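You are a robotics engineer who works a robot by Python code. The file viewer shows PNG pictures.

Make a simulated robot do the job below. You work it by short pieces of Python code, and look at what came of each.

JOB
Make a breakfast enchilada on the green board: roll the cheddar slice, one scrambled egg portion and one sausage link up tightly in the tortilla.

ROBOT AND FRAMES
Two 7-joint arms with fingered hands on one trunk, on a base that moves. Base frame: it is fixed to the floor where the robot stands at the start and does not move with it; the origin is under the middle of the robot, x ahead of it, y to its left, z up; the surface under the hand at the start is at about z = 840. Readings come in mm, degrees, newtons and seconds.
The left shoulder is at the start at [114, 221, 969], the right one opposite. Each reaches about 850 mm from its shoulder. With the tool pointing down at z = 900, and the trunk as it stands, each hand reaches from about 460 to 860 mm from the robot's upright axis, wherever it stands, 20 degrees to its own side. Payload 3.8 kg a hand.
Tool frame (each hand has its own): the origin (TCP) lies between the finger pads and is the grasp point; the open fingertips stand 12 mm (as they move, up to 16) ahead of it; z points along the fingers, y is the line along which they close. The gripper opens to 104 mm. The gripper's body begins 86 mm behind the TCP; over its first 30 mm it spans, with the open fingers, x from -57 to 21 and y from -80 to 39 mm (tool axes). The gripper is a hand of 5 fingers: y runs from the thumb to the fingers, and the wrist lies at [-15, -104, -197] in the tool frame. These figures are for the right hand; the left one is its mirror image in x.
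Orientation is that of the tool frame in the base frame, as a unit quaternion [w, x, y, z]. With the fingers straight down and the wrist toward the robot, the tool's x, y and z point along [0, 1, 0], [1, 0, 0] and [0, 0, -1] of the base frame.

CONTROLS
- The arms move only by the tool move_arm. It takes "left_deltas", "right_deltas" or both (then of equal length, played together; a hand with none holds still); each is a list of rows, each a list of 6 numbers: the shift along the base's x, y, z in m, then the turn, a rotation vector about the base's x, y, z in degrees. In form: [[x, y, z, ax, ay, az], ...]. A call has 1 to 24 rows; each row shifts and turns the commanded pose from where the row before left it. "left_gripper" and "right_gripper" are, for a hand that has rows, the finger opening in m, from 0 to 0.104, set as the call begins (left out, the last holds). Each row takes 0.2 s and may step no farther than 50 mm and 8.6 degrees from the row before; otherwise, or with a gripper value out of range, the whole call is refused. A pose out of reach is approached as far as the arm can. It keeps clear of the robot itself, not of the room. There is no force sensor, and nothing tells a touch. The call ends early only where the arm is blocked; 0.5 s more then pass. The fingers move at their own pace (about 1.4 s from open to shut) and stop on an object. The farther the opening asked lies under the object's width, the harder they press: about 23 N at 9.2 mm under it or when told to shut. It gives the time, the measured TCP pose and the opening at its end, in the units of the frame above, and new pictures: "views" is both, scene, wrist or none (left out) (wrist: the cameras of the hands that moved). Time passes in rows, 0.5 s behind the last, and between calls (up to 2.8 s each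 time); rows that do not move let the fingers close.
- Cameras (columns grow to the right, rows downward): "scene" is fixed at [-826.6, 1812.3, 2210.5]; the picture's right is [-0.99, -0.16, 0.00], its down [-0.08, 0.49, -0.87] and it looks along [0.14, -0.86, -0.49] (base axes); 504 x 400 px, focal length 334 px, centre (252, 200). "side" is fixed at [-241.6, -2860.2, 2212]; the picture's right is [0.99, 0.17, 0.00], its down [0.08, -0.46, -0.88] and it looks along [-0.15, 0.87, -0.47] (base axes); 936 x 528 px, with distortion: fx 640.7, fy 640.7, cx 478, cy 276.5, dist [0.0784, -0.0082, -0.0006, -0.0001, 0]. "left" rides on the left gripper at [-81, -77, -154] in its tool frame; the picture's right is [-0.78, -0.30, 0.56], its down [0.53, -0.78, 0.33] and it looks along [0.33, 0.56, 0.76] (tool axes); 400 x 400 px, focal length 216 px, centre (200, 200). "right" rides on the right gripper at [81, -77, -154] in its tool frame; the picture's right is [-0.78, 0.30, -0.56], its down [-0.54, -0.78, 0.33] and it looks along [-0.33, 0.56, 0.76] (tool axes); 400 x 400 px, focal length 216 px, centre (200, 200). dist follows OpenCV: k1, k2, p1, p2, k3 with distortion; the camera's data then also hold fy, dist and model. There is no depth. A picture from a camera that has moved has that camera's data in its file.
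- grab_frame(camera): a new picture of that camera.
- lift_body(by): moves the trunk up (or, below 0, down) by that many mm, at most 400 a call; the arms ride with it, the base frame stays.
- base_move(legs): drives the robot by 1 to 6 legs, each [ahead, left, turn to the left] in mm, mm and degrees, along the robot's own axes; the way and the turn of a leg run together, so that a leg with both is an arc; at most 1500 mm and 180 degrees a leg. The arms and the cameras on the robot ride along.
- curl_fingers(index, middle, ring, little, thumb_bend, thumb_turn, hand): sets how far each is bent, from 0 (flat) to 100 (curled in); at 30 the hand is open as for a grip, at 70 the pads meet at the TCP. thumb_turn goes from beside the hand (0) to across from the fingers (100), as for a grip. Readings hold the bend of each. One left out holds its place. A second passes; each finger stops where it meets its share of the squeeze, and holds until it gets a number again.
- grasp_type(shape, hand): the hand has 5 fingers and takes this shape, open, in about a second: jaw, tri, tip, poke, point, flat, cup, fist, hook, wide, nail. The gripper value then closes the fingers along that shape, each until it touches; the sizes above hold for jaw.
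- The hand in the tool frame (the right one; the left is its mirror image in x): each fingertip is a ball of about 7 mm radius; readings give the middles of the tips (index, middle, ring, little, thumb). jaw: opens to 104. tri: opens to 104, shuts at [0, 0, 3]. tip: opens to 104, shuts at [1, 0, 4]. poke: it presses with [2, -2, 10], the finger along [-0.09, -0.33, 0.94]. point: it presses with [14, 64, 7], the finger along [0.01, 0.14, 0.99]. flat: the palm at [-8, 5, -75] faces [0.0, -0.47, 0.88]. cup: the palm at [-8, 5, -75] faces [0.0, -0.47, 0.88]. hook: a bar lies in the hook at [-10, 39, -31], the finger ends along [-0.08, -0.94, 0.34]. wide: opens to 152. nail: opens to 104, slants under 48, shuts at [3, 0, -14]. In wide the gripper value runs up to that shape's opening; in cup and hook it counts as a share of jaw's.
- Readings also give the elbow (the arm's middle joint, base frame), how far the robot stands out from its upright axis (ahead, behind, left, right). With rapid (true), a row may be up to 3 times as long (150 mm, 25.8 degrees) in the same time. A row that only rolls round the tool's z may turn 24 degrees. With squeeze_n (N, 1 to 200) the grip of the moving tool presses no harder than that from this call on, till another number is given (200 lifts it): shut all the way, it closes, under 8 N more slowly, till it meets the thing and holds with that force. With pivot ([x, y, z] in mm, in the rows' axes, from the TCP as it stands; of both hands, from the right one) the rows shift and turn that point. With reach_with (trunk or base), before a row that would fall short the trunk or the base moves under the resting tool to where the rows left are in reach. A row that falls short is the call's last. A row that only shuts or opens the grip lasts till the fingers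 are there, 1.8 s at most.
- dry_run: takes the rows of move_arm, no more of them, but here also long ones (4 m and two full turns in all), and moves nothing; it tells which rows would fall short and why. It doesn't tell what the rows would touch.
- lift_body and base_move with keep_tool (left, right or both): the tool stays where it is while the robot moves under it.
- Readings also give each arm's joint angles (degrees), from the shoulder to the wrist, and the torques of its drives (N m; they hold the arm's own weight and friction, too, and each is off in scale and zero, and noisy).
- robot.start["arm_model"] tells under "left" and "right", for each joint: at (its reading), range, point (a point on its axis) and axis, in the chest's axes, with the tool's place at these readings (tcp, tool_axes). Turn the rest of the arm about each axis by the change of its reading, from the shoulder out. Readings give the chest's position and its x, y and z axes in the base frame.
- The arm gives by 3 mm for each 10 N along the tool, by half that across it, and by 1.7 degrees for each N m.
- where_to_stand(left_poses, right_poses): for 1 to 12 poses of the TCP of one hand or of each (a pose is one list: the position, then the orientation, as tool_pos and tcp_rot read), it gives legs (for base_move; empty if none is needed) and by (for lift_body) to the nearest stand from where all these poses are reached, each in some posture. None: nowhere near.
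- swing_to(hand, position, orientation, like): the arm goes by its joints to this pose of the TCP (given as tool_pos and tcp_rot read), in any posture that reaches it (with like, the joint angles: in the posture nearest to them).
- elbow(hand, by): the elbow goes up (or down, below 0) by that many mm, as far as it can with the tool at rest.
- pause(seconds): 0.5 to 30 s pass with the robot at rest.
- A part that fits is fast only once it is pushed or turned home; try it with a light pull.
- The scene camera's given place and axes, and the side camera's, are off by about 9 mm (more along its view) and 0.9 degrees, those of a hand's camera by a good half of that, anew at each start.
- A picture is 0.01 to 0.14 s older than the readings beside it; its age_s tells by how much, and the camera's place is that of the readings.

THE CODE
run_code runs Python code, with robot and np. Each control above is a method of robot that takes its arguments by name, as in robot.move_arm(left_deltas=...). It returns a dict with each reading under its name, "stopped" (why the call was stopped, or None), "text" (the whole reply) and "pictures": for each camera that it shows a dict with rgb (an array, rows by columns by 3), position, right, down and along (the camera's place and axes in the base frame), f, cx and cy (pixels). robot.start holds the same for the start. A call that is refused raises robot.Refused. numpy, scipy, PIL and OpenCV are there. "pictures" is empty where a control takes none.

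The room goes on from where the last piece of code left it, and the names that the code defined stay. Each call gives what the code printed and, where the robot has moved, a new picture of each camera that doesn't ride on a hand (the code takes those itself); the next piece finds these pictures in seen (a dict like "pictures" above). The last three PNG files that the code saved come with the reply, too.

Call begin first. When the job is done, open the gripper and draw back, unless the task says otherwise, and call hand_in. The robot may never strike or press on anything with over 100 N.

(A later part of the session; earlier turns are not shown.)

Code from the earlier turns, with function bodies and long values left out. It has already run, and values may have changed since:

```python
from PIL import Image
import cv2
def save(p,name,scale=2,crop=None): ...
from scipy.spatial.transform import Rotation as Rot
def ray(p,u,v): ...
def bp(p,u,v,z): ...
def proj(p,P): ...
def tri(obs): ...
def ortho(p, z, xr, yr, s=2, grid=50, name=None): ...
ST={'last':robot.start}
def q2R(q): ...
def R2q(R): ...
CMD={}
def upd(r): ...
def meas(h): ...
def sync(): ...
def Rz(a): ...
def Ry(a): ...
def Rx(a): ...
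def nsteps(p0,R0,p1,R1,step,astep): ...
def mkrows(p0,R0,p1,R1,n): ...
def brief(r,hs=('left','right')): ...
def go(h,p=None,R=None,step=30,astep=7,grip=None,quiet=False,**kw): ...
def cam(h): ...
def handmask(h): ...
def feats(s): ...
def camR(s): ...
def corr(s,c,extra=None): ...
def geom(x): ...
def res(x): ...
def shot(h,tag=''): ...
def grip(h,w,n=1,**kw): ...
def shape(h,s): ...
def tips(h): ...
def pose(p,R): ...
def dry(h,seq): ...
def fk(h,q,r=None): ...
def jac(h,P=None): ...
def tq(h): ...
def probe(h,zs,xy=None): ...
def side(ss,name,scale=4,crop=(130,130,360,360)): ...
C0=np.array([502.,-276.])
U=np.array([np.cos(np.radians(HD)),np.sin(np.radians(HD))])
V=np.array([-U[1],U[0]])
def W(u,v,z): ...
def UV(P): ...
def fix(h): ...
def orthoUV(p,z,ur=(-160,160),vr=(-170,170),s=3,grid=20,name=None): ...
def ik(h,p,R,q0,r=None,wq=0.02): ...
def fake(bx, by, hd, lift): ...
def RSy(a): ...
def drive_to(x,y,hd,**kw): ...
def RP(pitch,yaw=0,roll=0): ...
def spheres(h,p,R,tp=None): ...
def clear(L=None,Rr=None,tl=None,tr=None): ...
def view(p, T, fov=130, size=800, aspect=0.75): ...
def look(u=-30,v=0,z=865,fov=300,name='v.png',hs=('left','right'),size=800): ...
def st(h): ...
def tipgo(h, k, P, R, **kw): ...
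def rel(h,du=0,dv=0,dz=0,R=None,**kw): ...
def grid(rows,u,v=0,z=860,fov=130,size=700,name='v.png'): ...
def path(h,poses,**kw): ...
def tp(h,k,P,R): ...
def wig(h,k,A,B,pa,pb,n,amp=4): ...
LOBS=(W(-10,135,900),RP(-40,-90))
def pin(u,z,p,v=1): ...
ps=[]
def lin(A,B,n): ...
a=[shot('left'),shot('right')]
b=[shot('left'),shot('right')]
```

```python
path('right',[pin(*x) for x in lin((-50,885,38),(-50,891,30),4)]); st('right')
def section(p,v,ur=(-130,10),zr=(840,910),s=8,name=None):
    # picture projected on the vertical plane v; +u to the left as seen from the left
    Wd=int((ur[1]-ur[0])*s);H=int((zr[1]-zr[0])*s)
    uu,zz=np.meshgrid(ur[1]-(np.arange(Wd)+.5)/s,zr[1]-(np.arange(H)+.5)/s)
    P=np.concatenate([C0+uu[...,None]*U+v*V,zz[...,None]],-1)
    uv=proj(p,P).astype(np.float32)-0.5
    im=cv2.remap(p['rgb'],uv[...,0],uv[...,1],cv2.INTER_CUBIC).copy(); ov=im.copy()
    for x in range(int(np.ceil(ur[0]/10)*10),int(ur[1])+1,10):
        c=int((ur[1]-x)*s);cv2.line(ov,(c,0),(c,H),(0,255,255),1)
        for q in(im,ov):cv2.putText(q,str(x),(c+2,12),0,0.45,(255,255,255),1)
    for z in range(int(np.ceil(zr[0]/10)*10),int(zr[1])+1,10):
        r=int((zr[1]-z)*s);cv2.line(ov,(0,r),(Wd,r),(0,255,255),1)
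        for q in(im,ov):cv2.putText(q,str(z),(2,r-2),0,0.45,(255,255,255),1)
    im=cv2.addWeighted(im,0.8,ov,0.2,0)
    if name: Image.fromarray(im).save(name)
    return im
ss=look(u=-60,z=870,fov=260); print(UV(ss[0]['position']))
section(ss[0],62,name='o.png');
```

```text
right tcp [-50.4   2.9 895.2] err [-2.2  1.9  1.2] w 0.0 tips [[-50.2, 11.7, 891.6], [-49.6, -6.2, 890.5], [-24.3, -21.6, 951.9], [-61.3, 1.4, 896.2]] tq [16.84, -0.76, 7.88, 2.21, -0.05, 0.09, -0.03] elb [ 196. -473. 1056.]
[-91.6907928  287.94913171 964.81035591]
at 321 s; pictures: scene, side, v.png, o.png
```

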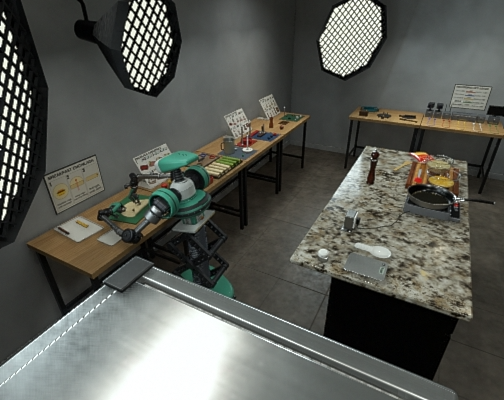

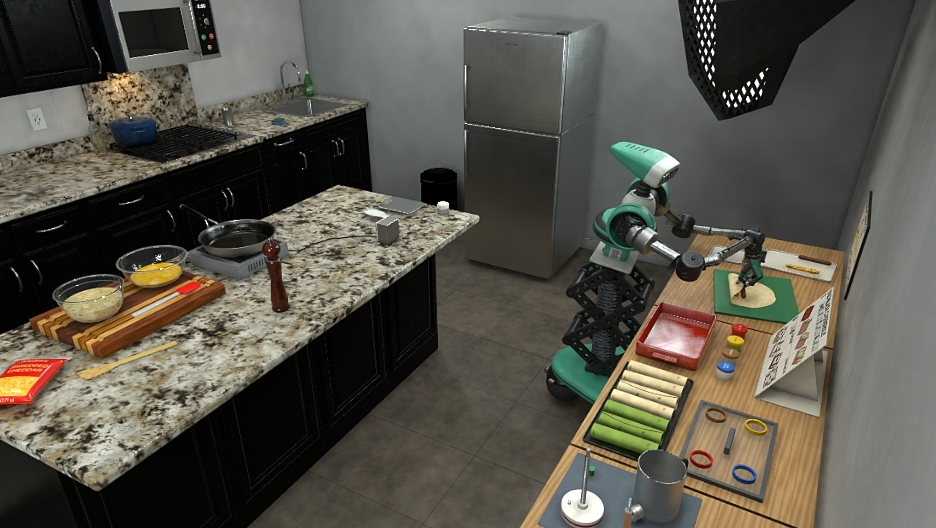

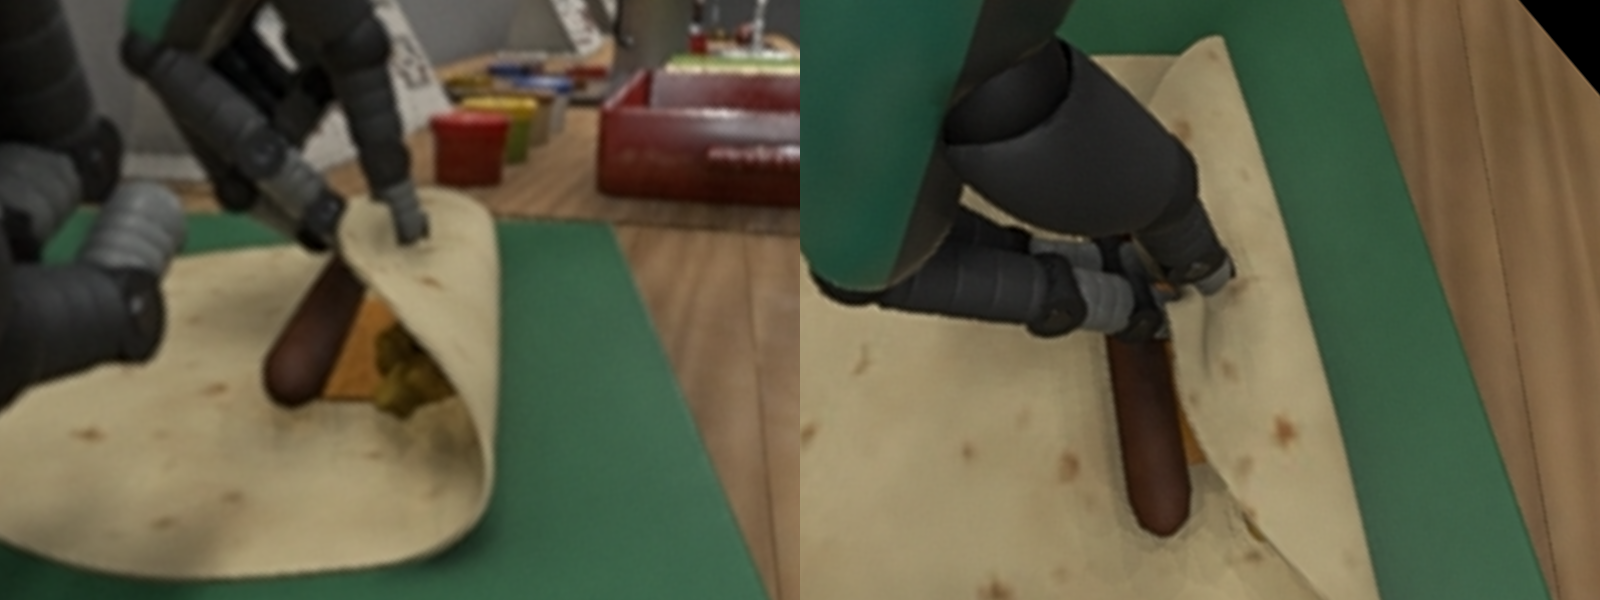

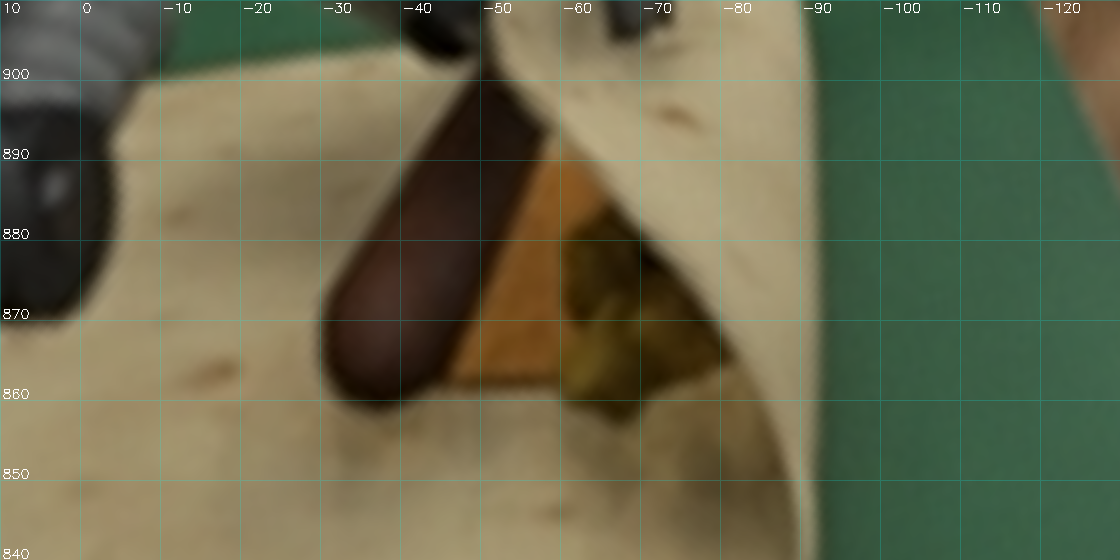

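```python
path('right',[pin(*x) for x in lin((-50,891,30),(-38,892,28),6)]); st('right')
a=[shot('left'),shot('right')]
path('right',[pin(*x) for x in lin((-38,892,28),(-29,891,26),5)]); st('right')
b=[shot('left'),shot('right')]
grid([a,b],-50,z=870,fov=190)
section(b[0],62,ur=(-110,30),name='o.png');
```

```text
right tcp [-37.3   1.3 894.9] err [-1.   0.3 -0.2] w 0.0 tips [[-37.0, 10.1, 891.3], [-36.3, -7.8, 890.3], [-13.3, -23.3, 952.5], [-48.2, -0.3, 895.5]] tq [16.49, 0.21, 7.84, 2.37, -0.16, 0.07, 0.07] elb [ 200. -470. 1064.]
right tcp [-30.3   2.7 893.8] err [-2.8  1.7 -0.3] w 0.0 tips [[-29.8, 11.5, 890.2], [-29.0, -6.4, 889.2], [-8.3, -21.8, 952.2], [-41.2, 1.2, 894.0]] tq [16.02, 0.16, 7.44, 2.22, -0.22, 0.26, 0.01] elb [ 201. -468. 1063.]
at 324 s; pictures: scene, side, v.png, o.png
```

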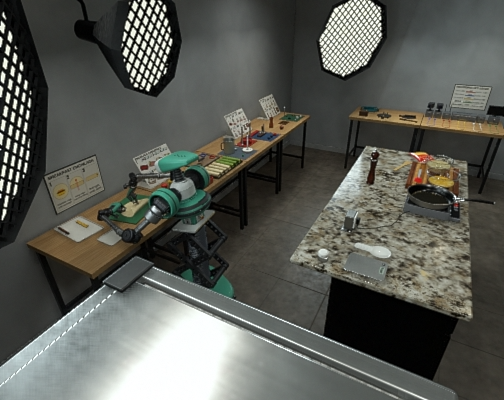

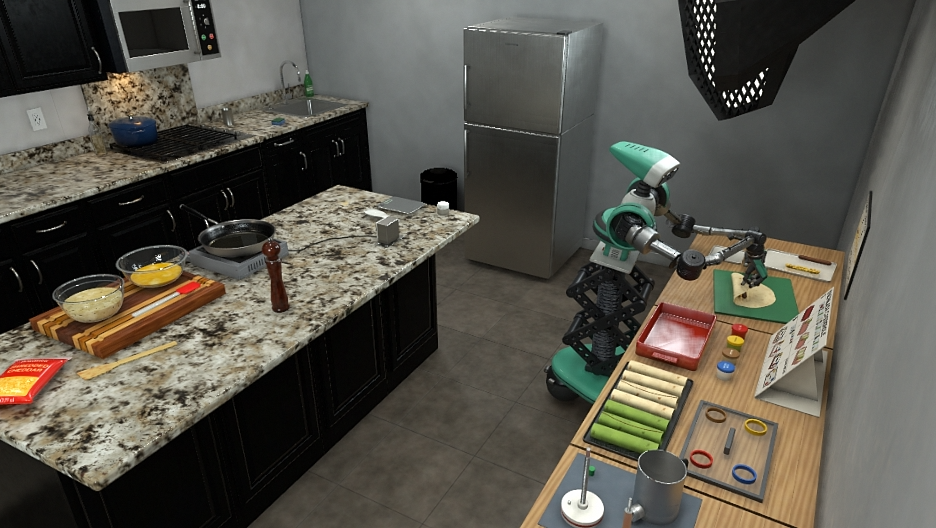

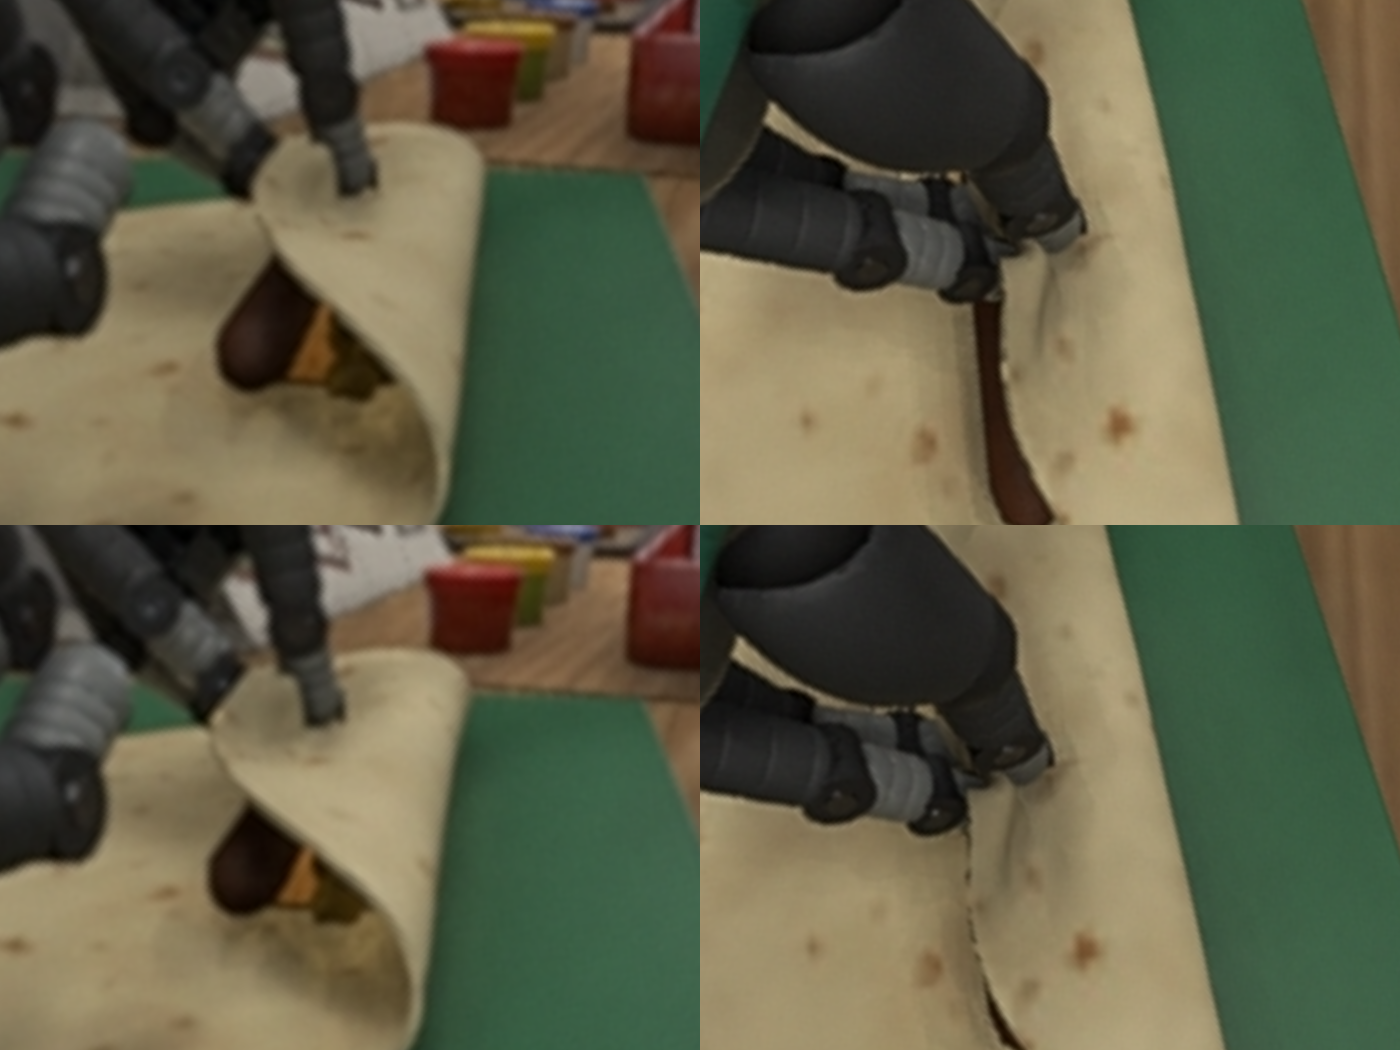

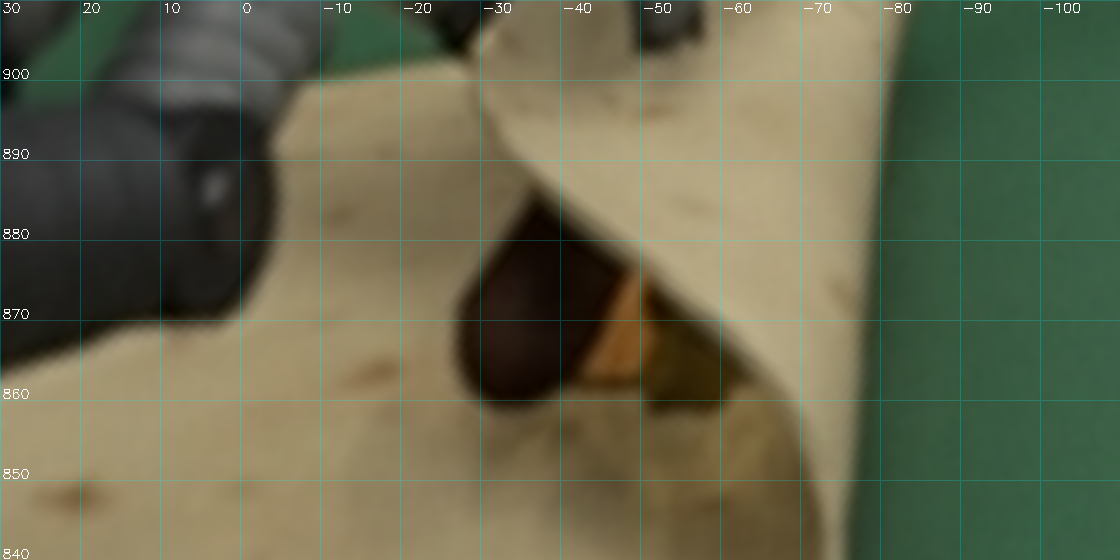

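```python
path('right',[pin(*x) for x in lin((-29,891,26),(-18,889,28),6)]); st('right')
a=[shot('left'),shot('right')]
path('right',[pin(*x) for x in lin((-18,889,28),(-10,882,32),6)]); st('right')
b=[shot('left'),shot('right')]
grid([a,b],-40,z=870,fov=190)
section(b[0],62,ur=(-110,30),name='o.png');
```

```text
right tcp [-18.2   2.7 893.7] err [-1.8  1.7  1.6] w 0.0 tips [[-17.8, 11.5, 890.1], [-17.1, -6.4, 889.0], [5.8, -22.0, 951.3], [-29.1, 1.2, 894.3]] tq [17.24, -0.86, 6.89, 1.77, -0.3, 0.13, -0.04] elb [ 206. -463. 1065.]
right tcp [-11.2   1.3 885.4] err [-3.1  0.3  0.4] w 0.0 tips [[-11.2, 10.1, 881.8], [-10.5, -7.8, 880.7], [16.6, -23.2, 941.3], [-22.1, -0.2, 886.7]] tq [17.52, -0.7, 6.85, 2.34, 0.0, 0.03, -0.04] elb [ 219. -444. 1068.]
at 328 s; pictures: scene, side, v.png, o.png
```

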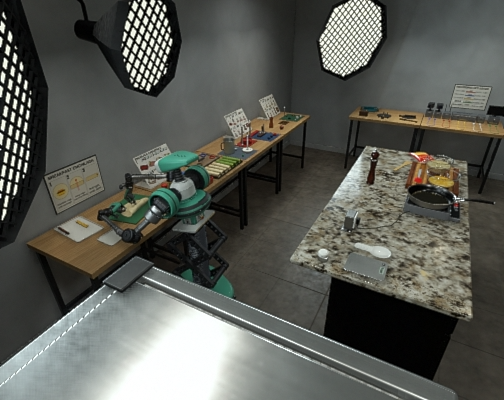

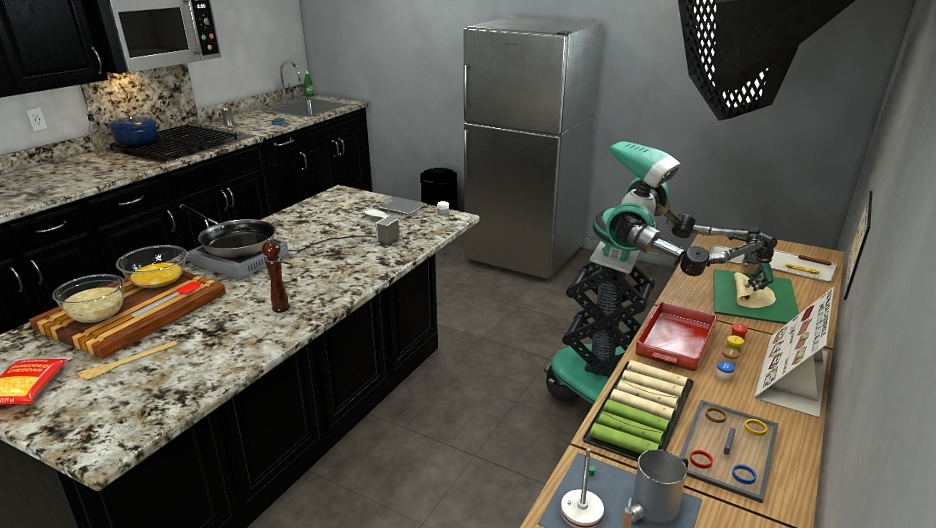

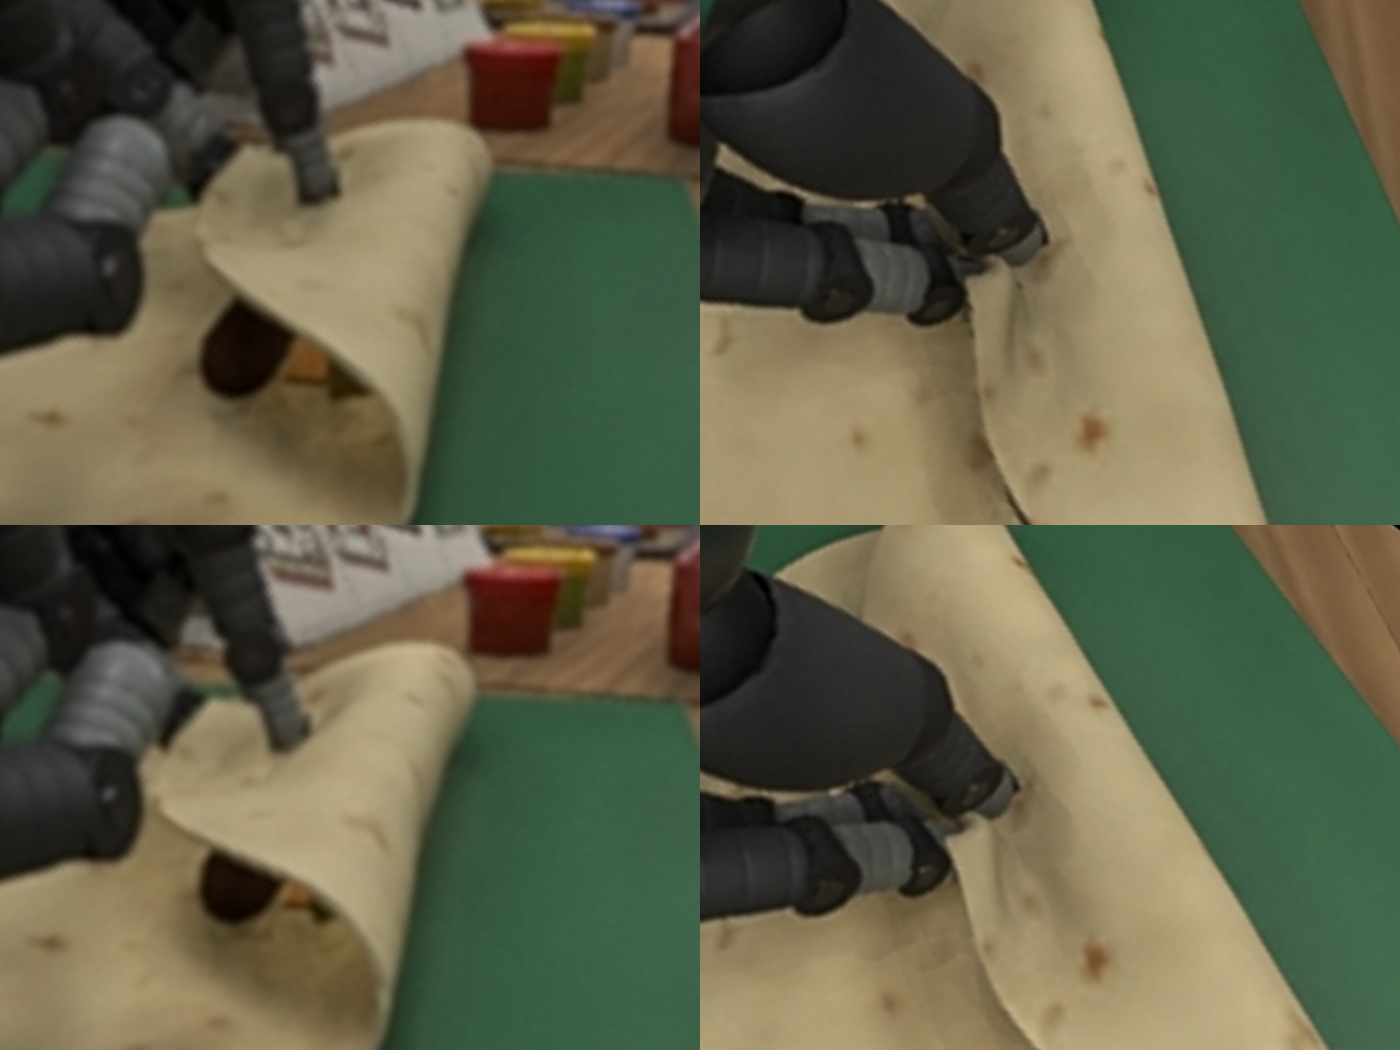

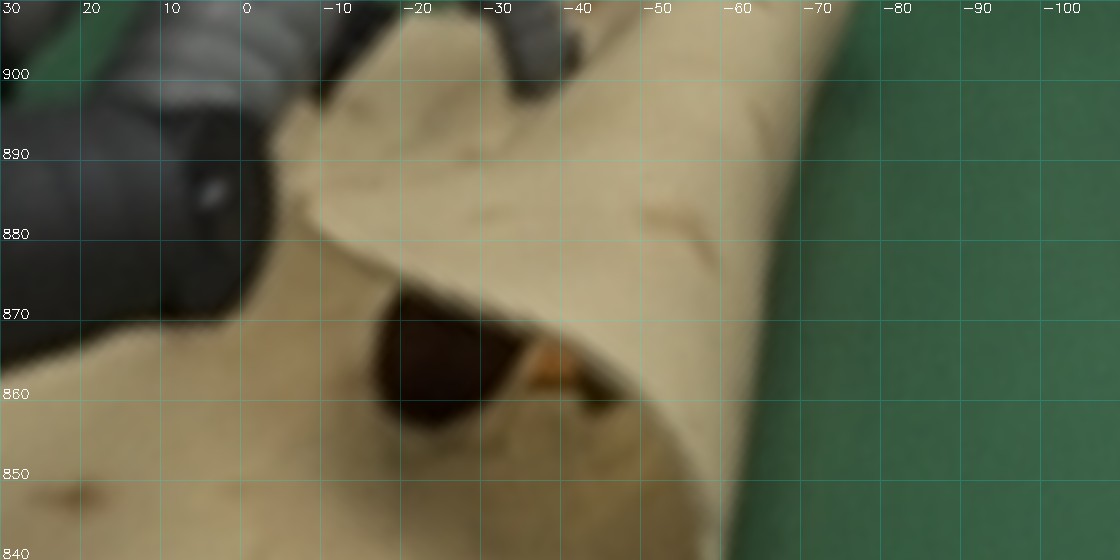

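```python
LOBS=(W(35,150,895),RP(-42,-90))
print([clear(LOBS,(W(u,0,z),RP(p))) for u,z,p in [(-5,880,32),(-40,875,-25),(-20,875,45),(0,875,55)]])
go('left',*LOBS,step=20)
path('right',[pin(*x) for x in lin((-10,882,32),(-2,877,32),5)]); st('right')
a=[shot('left'),shot('right')]
print(ST['last']['right_bend'])
def curl(h,**kw): return upd(robot.curl_fingers(hand=h,**kw))
r=curl('right',index=60,middle=60); st('right'); print(r['right_bend'])
b=[shot('left'),shot('right')]
grid([a,b],-25,z=870,fov=170)
```

```text
[(98, 4, 56, 887, 865), (124, 32, 4, 887, 856), (88, 4, 56, 887, 860), (82, 28, 56, 887, 860)]
left pos [ 556.5 -133.2  894.7] err [ 1.5 -1.8 -0.3] aerr [-0.2 -0.1 -0.1] w 0.0 t 329.0 stop None
right tcp [ -1.9   3.2 881.8] err [-1.8  2.2  1.8] w 0.0 tips [[-1.8, 12.0, 878.2], [-1.2, -5.9, 877.1], [25.9, -21.3, 937.7], [-12.7, 1.7, 883.1]] tq [15.94, -1.06, 5.18, 2.27, -0.05, 0.02, -0.04] elb [ 222. -436. 1068.]
[69.0, 71.0, 100.0, 100.0, 70.0, 100.0]
right tcp [-4.000e-01  2.100e+00  8.821e+02] err [-0.2  1.1  2.1] w 1.5 tips [[2.8, 11.1, 874.6], [4.4, -7.0, 872.8], [27.4, -22.4, 938.0], [-7.6, 0.9, 881.2]] tq [14.54, -0.19, 5.07, 2.17, -0.09, -0.04, 0.05] elb [ 221. -437. 1068.]
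[65.0, 68.0, 100.0, 100.0, 70.0, 100.0]
at 332 s; pictures: scene, side, v.png
```

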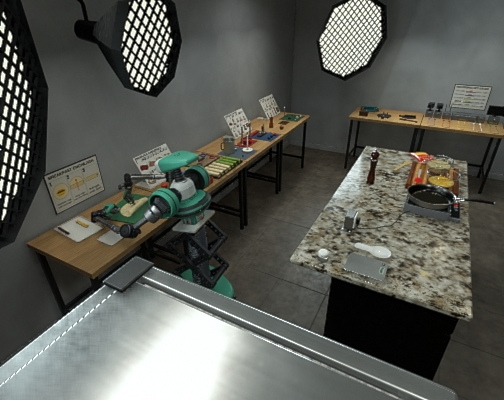

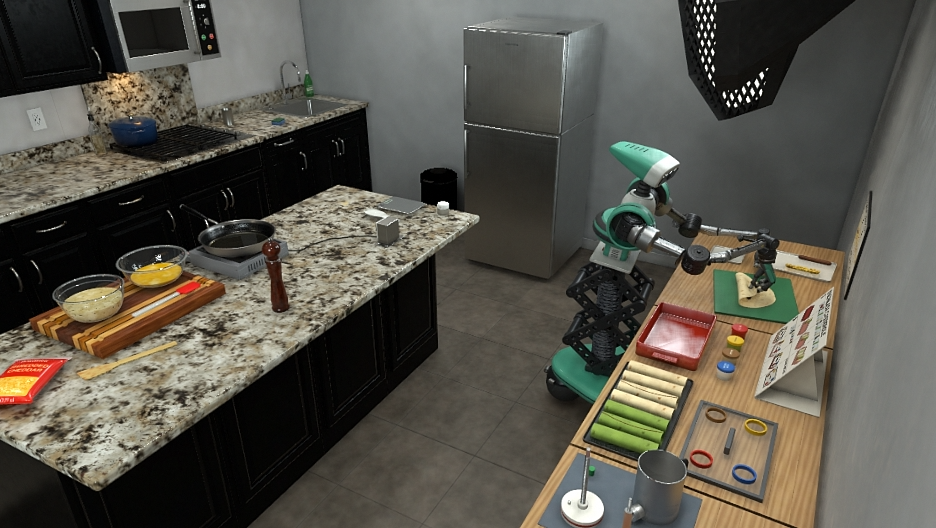

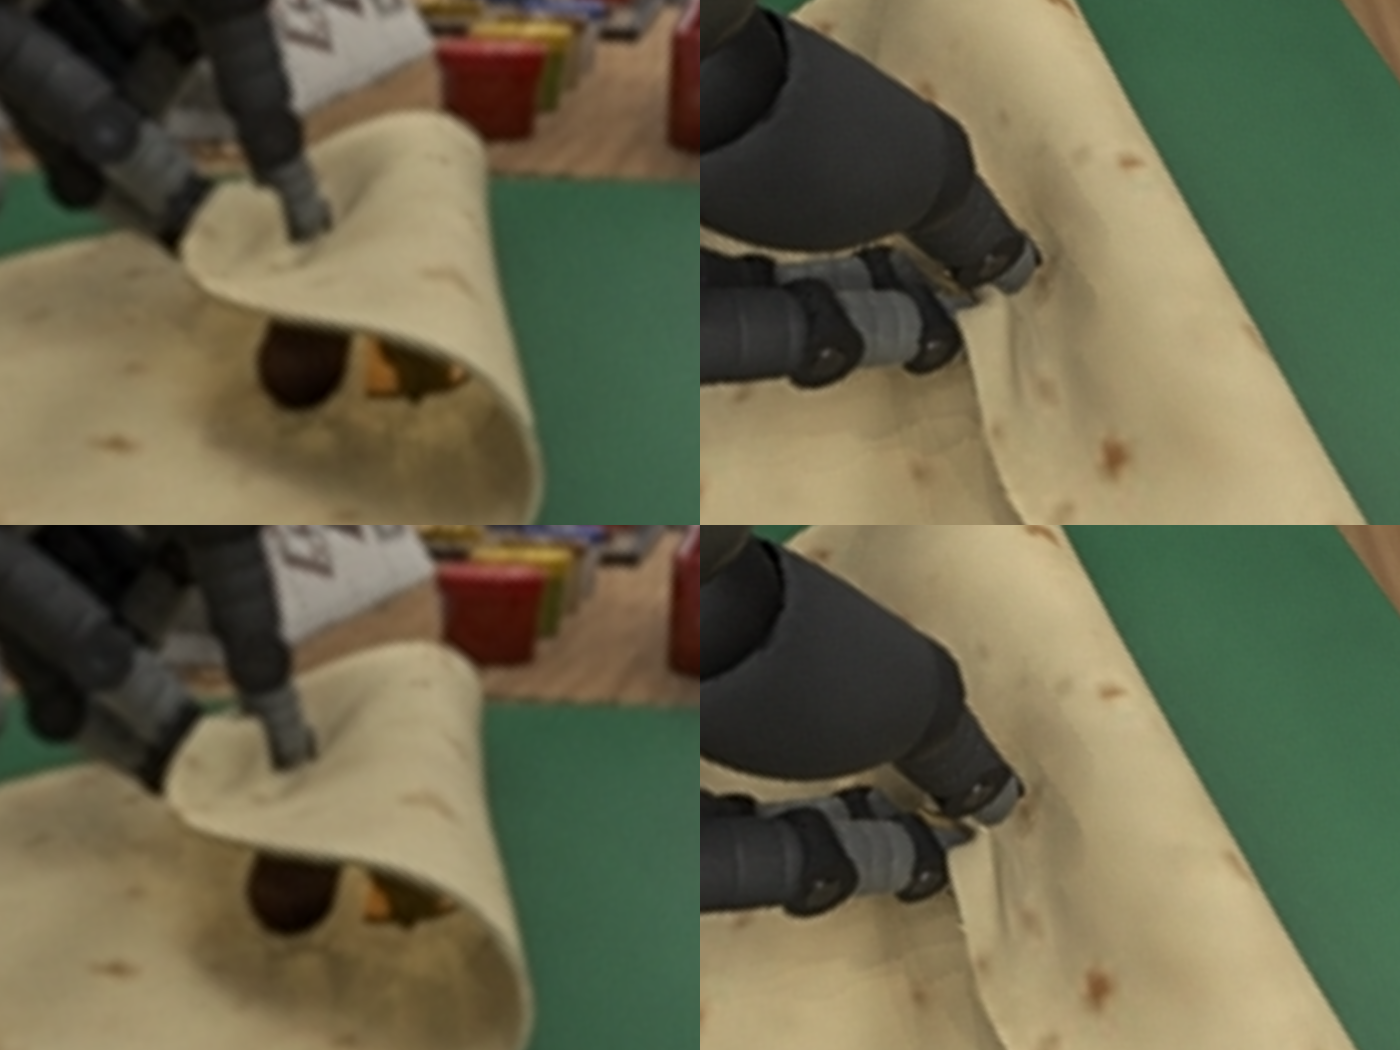

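```python
def about(h,k,R,**kw):
    # turn about a fingertip, from the commanded pose
    t=np.array(ST['last'][h+'_fingertips'])[k]; t=t.mean(0) if t.ndim>1 else t
    p0,R0=CMD[h]; P=p0+R0.apply(t); n=max(1,int(np.ceil(np.degrees((R*R0.inv()).magnitude())/kw.pop('astep',3))))
    rv=(R*R0.inv()).as_rotvec(); ps=[]
    for i in range(1,n+1):
        Ri=Rot.from_rotvec(rv*i/n)*R0; ps.append((P-Ri.apply(t),Ri))
    return path(h,ps,**kw)
about('right',4,RP(22)); st('right')
r=curl('right',index=54,middle=54,thumb_bend=66); st('right'); print(r['right_bend'])
r=upd(robot.pause(seconds=0.6)); st('right'); print(r['right_bend'])
ss=look(u=-20,z=870,fov=170)
```

```text
right tcp [ -2.    2.3 884.3] err [-1.6  1.3  3.1] w 1.4 tips [[2.1, 11.4, 876.1], [9.8, -8.5, 874.3], [15.8, -22.0, 944.2], [-7.4, 1.5, 883.5]] tq [13.43, 0.08, 4.97, 1.35, -0.08, -0.24, -0.13] elb [ 206. -461. 1056.]
right tcp [ -1.    2.3 881.2] err [-0.6  1.3 -0. ] w 5.6 tips [[13.7, 11.0, 867.9], [19.3, -8.2, 868.6], [16.8, -22.0, 941.1], [-0.7, 3.5, 880.6]] tq [14.97, -0.29, 6.27, 2.75, 0.17, 0.09, 0.03] elb [ 206. -466. 1058.]
[59.0, 58.0, 100.0, 100.0, 74.0, 100.0]
right tcp [ -1.3   1.4 882.7] err [-0.9  0.4  1.5] w 15.9 tips [[17.0, 8.3, 868.6], [21.3, -10.3, 869.1], [16.6, -23.0, 942.6], [-8.9, 1.0, 882.8]] tq [14.49, -0.7, 5.65, 2.0, 0.04, -0.1, -0.06] elb [ 205. -466. 1058.]
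[56.0, 55.0, 100.0, 100.0, 68.0, 100.0]
at 336 s; pictures: scene, side, v.png
```

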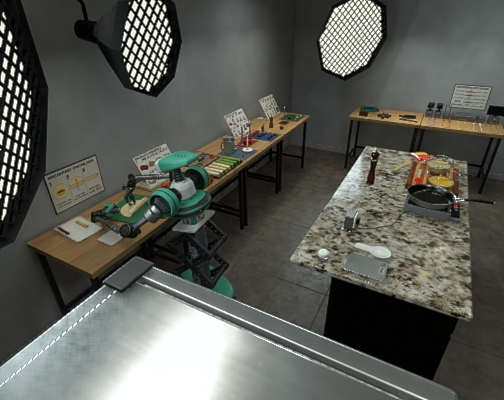

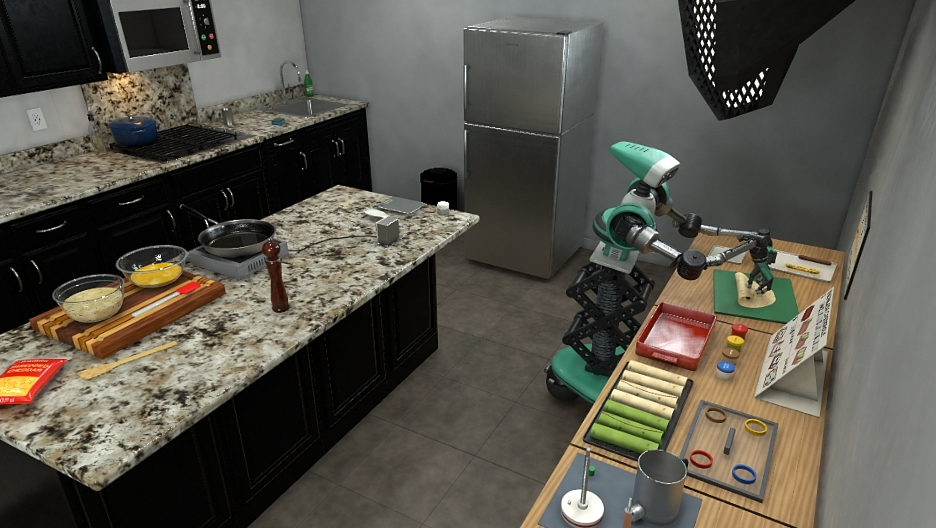

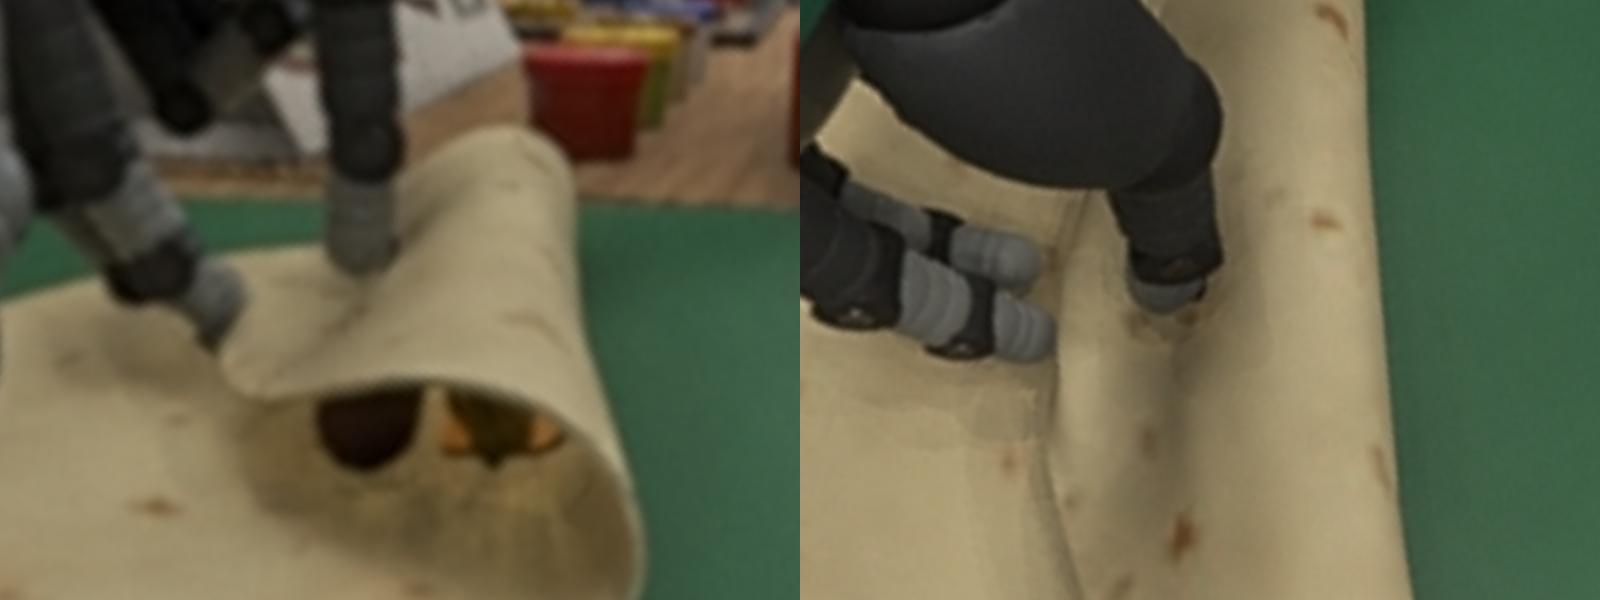

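```python
r=curl('right',index=48,middle=48)
rel('right',du=2,dz=10,step=2,quiet=True); a=[shot('left'),shot('right')]
rel('right',dz=25,step=5,R=RP(5),quiet=True); r=upd(robot.pause(seconds=1.0)); st('right'); b=[shot('left'),shot('right')]
grid([a,b],-20,z=870,fov=190)
orthoUV(b[1],875,ur=(-120,140),name='o.png');
section(b[0],62,ur=(-100,40),name='o2.png');
```

```text
right tcp [ -1.4   1.5 916.6] err [-3.   0.5  0.4] w 36.9 tips [[37.4, 8.5, 906.3], [33.3, -9.5, 909.9], [-1.7, -23.0, 979.0], [-13.5, 1.0, 915.8]] tq [15.61, -0.43, 7.93, 2.15, -0.48, 0.32, 0.02] elb [ 182. -504. 1061.]
at 342 s; pictures: scene, side, v.png, o.png, o2.png
```

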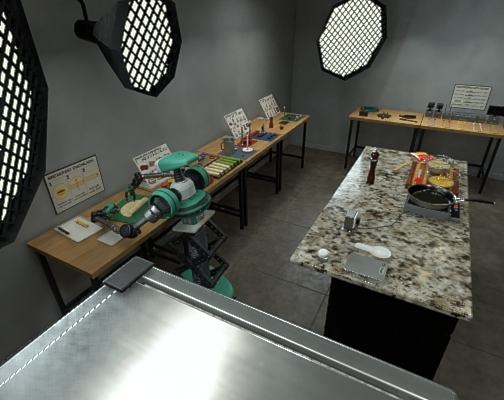

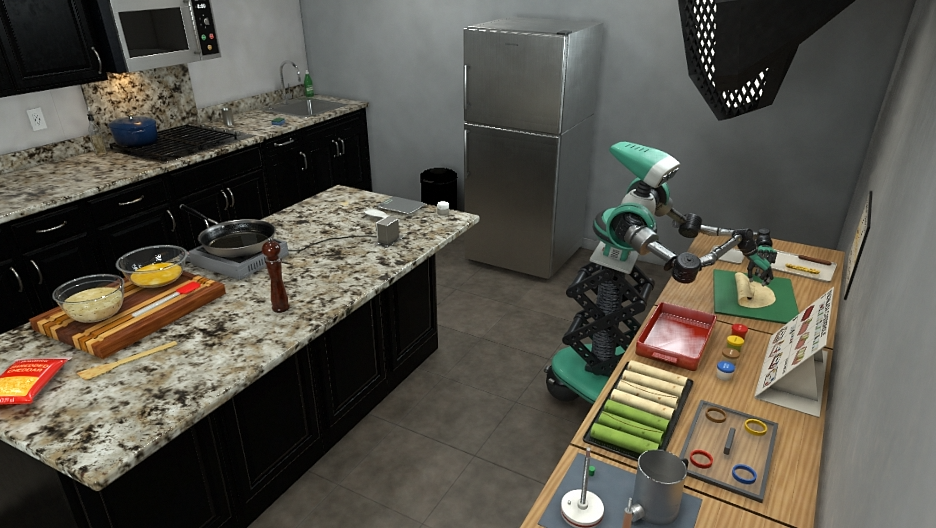

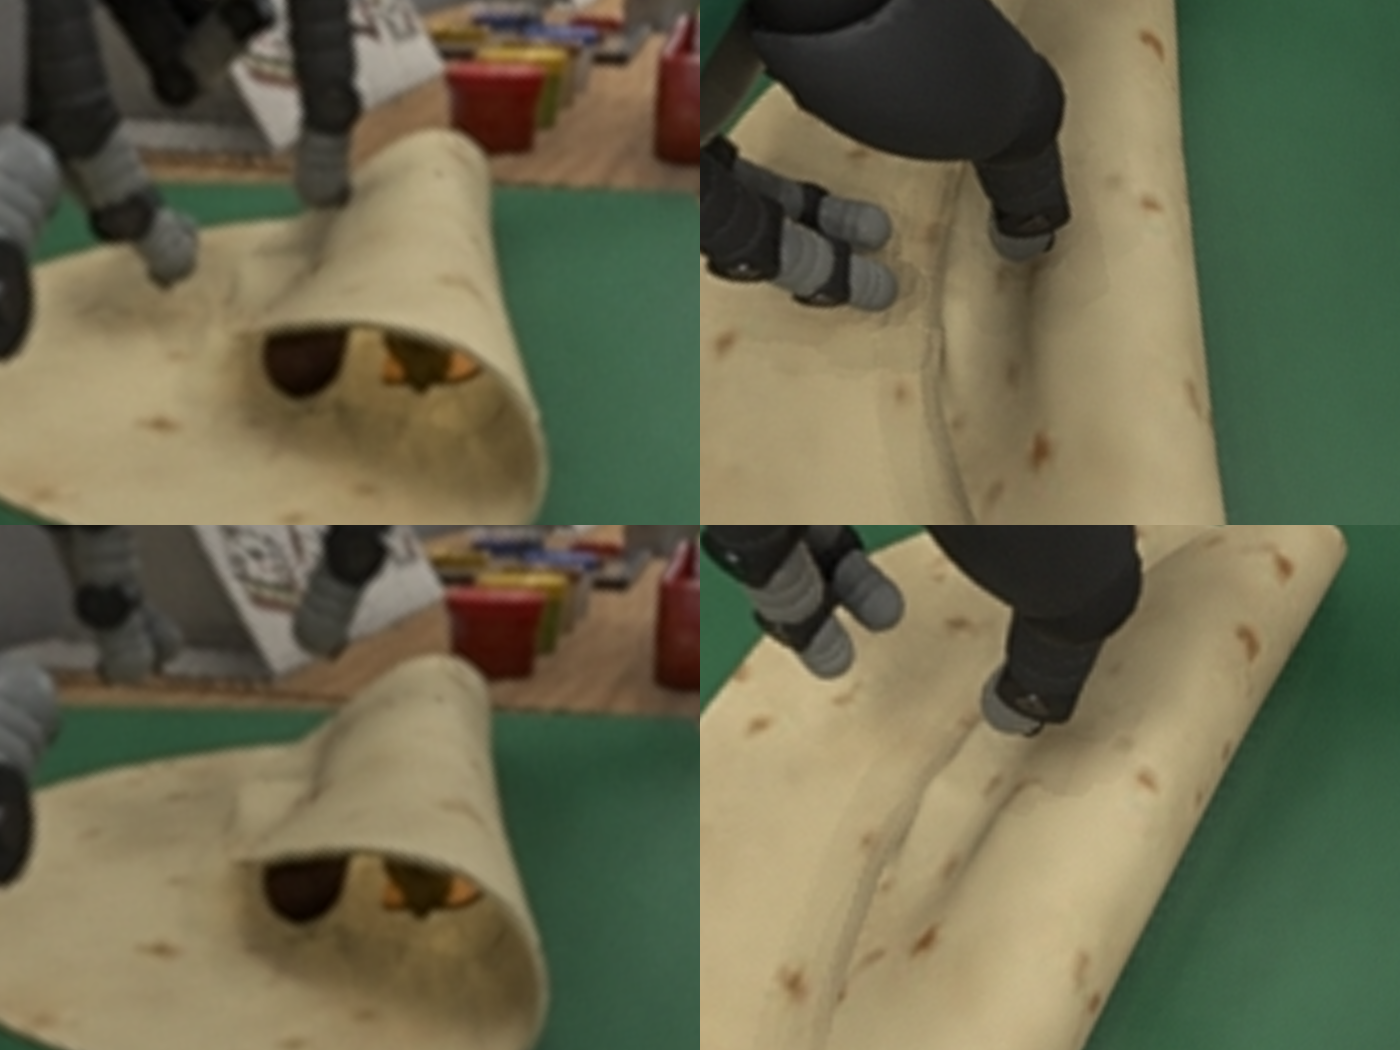

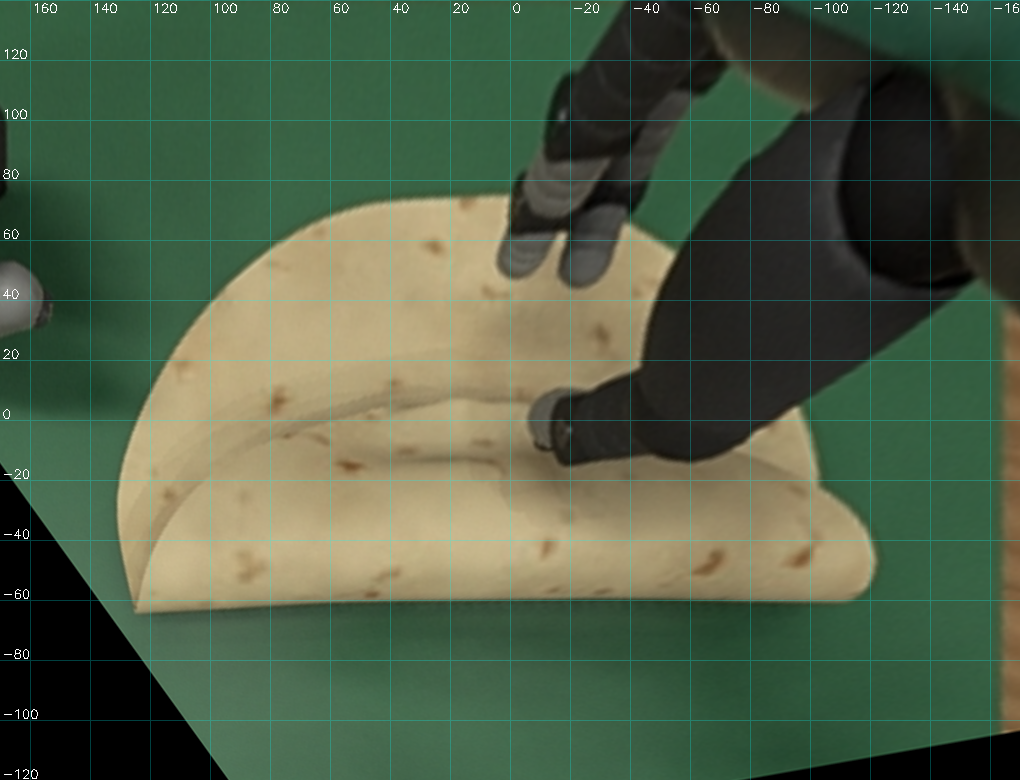

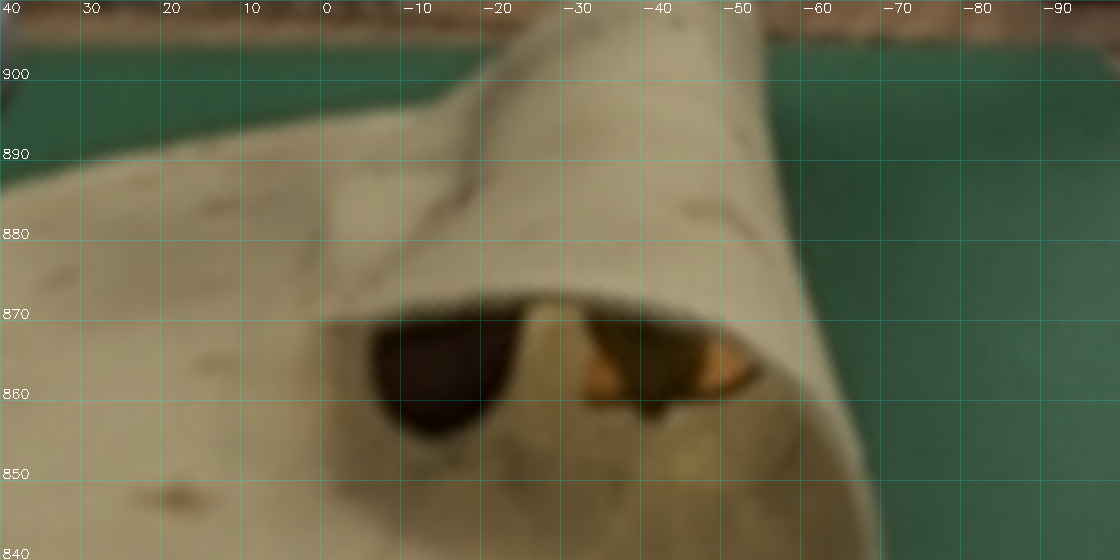

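```python
LOW=(W(48,125,908),RP(-58,-90))
print(clear(LOW,CMD['right']))
dry('left',[LOW])
r=go('left',*LOW,step=15,astep=4); print(r['left_elbow'],r['left_joint angles'])
s=shot('left'); print(UV(s['position']))
Image.fromarray(view(s,W(-30,60,870),150,1000)).save('v.png')
section(s,62,ur=(-100,40),name='o2.png');
```

```text
(103, 32, 4, 874, 896)
every row is in reach
left fingertips at the last pose, as now bent (base frame): [[568.0, -108.0, 933.0], [583.0, -108.0, 933.0], [599.0, -105.0, 934.0], [611.0, -102.0, 935.0], [548.0, -151.0, 933.0]]
left pos [ 567.9 -162.2  906.8] err [ 3.  -4.4 -1.2] aerr [-0.2  0.1 -0.4] w 0.0 t 342.9 stop None
[289.3, 132.3, 954.9] [53.6, 17.7, -20.7, 48.4, 122.1, -81.3, -91.7]
[-34.77828727 291.14664501 920.22707671]
at 343 s; pictures: scene, side, v.png, o2.png
```

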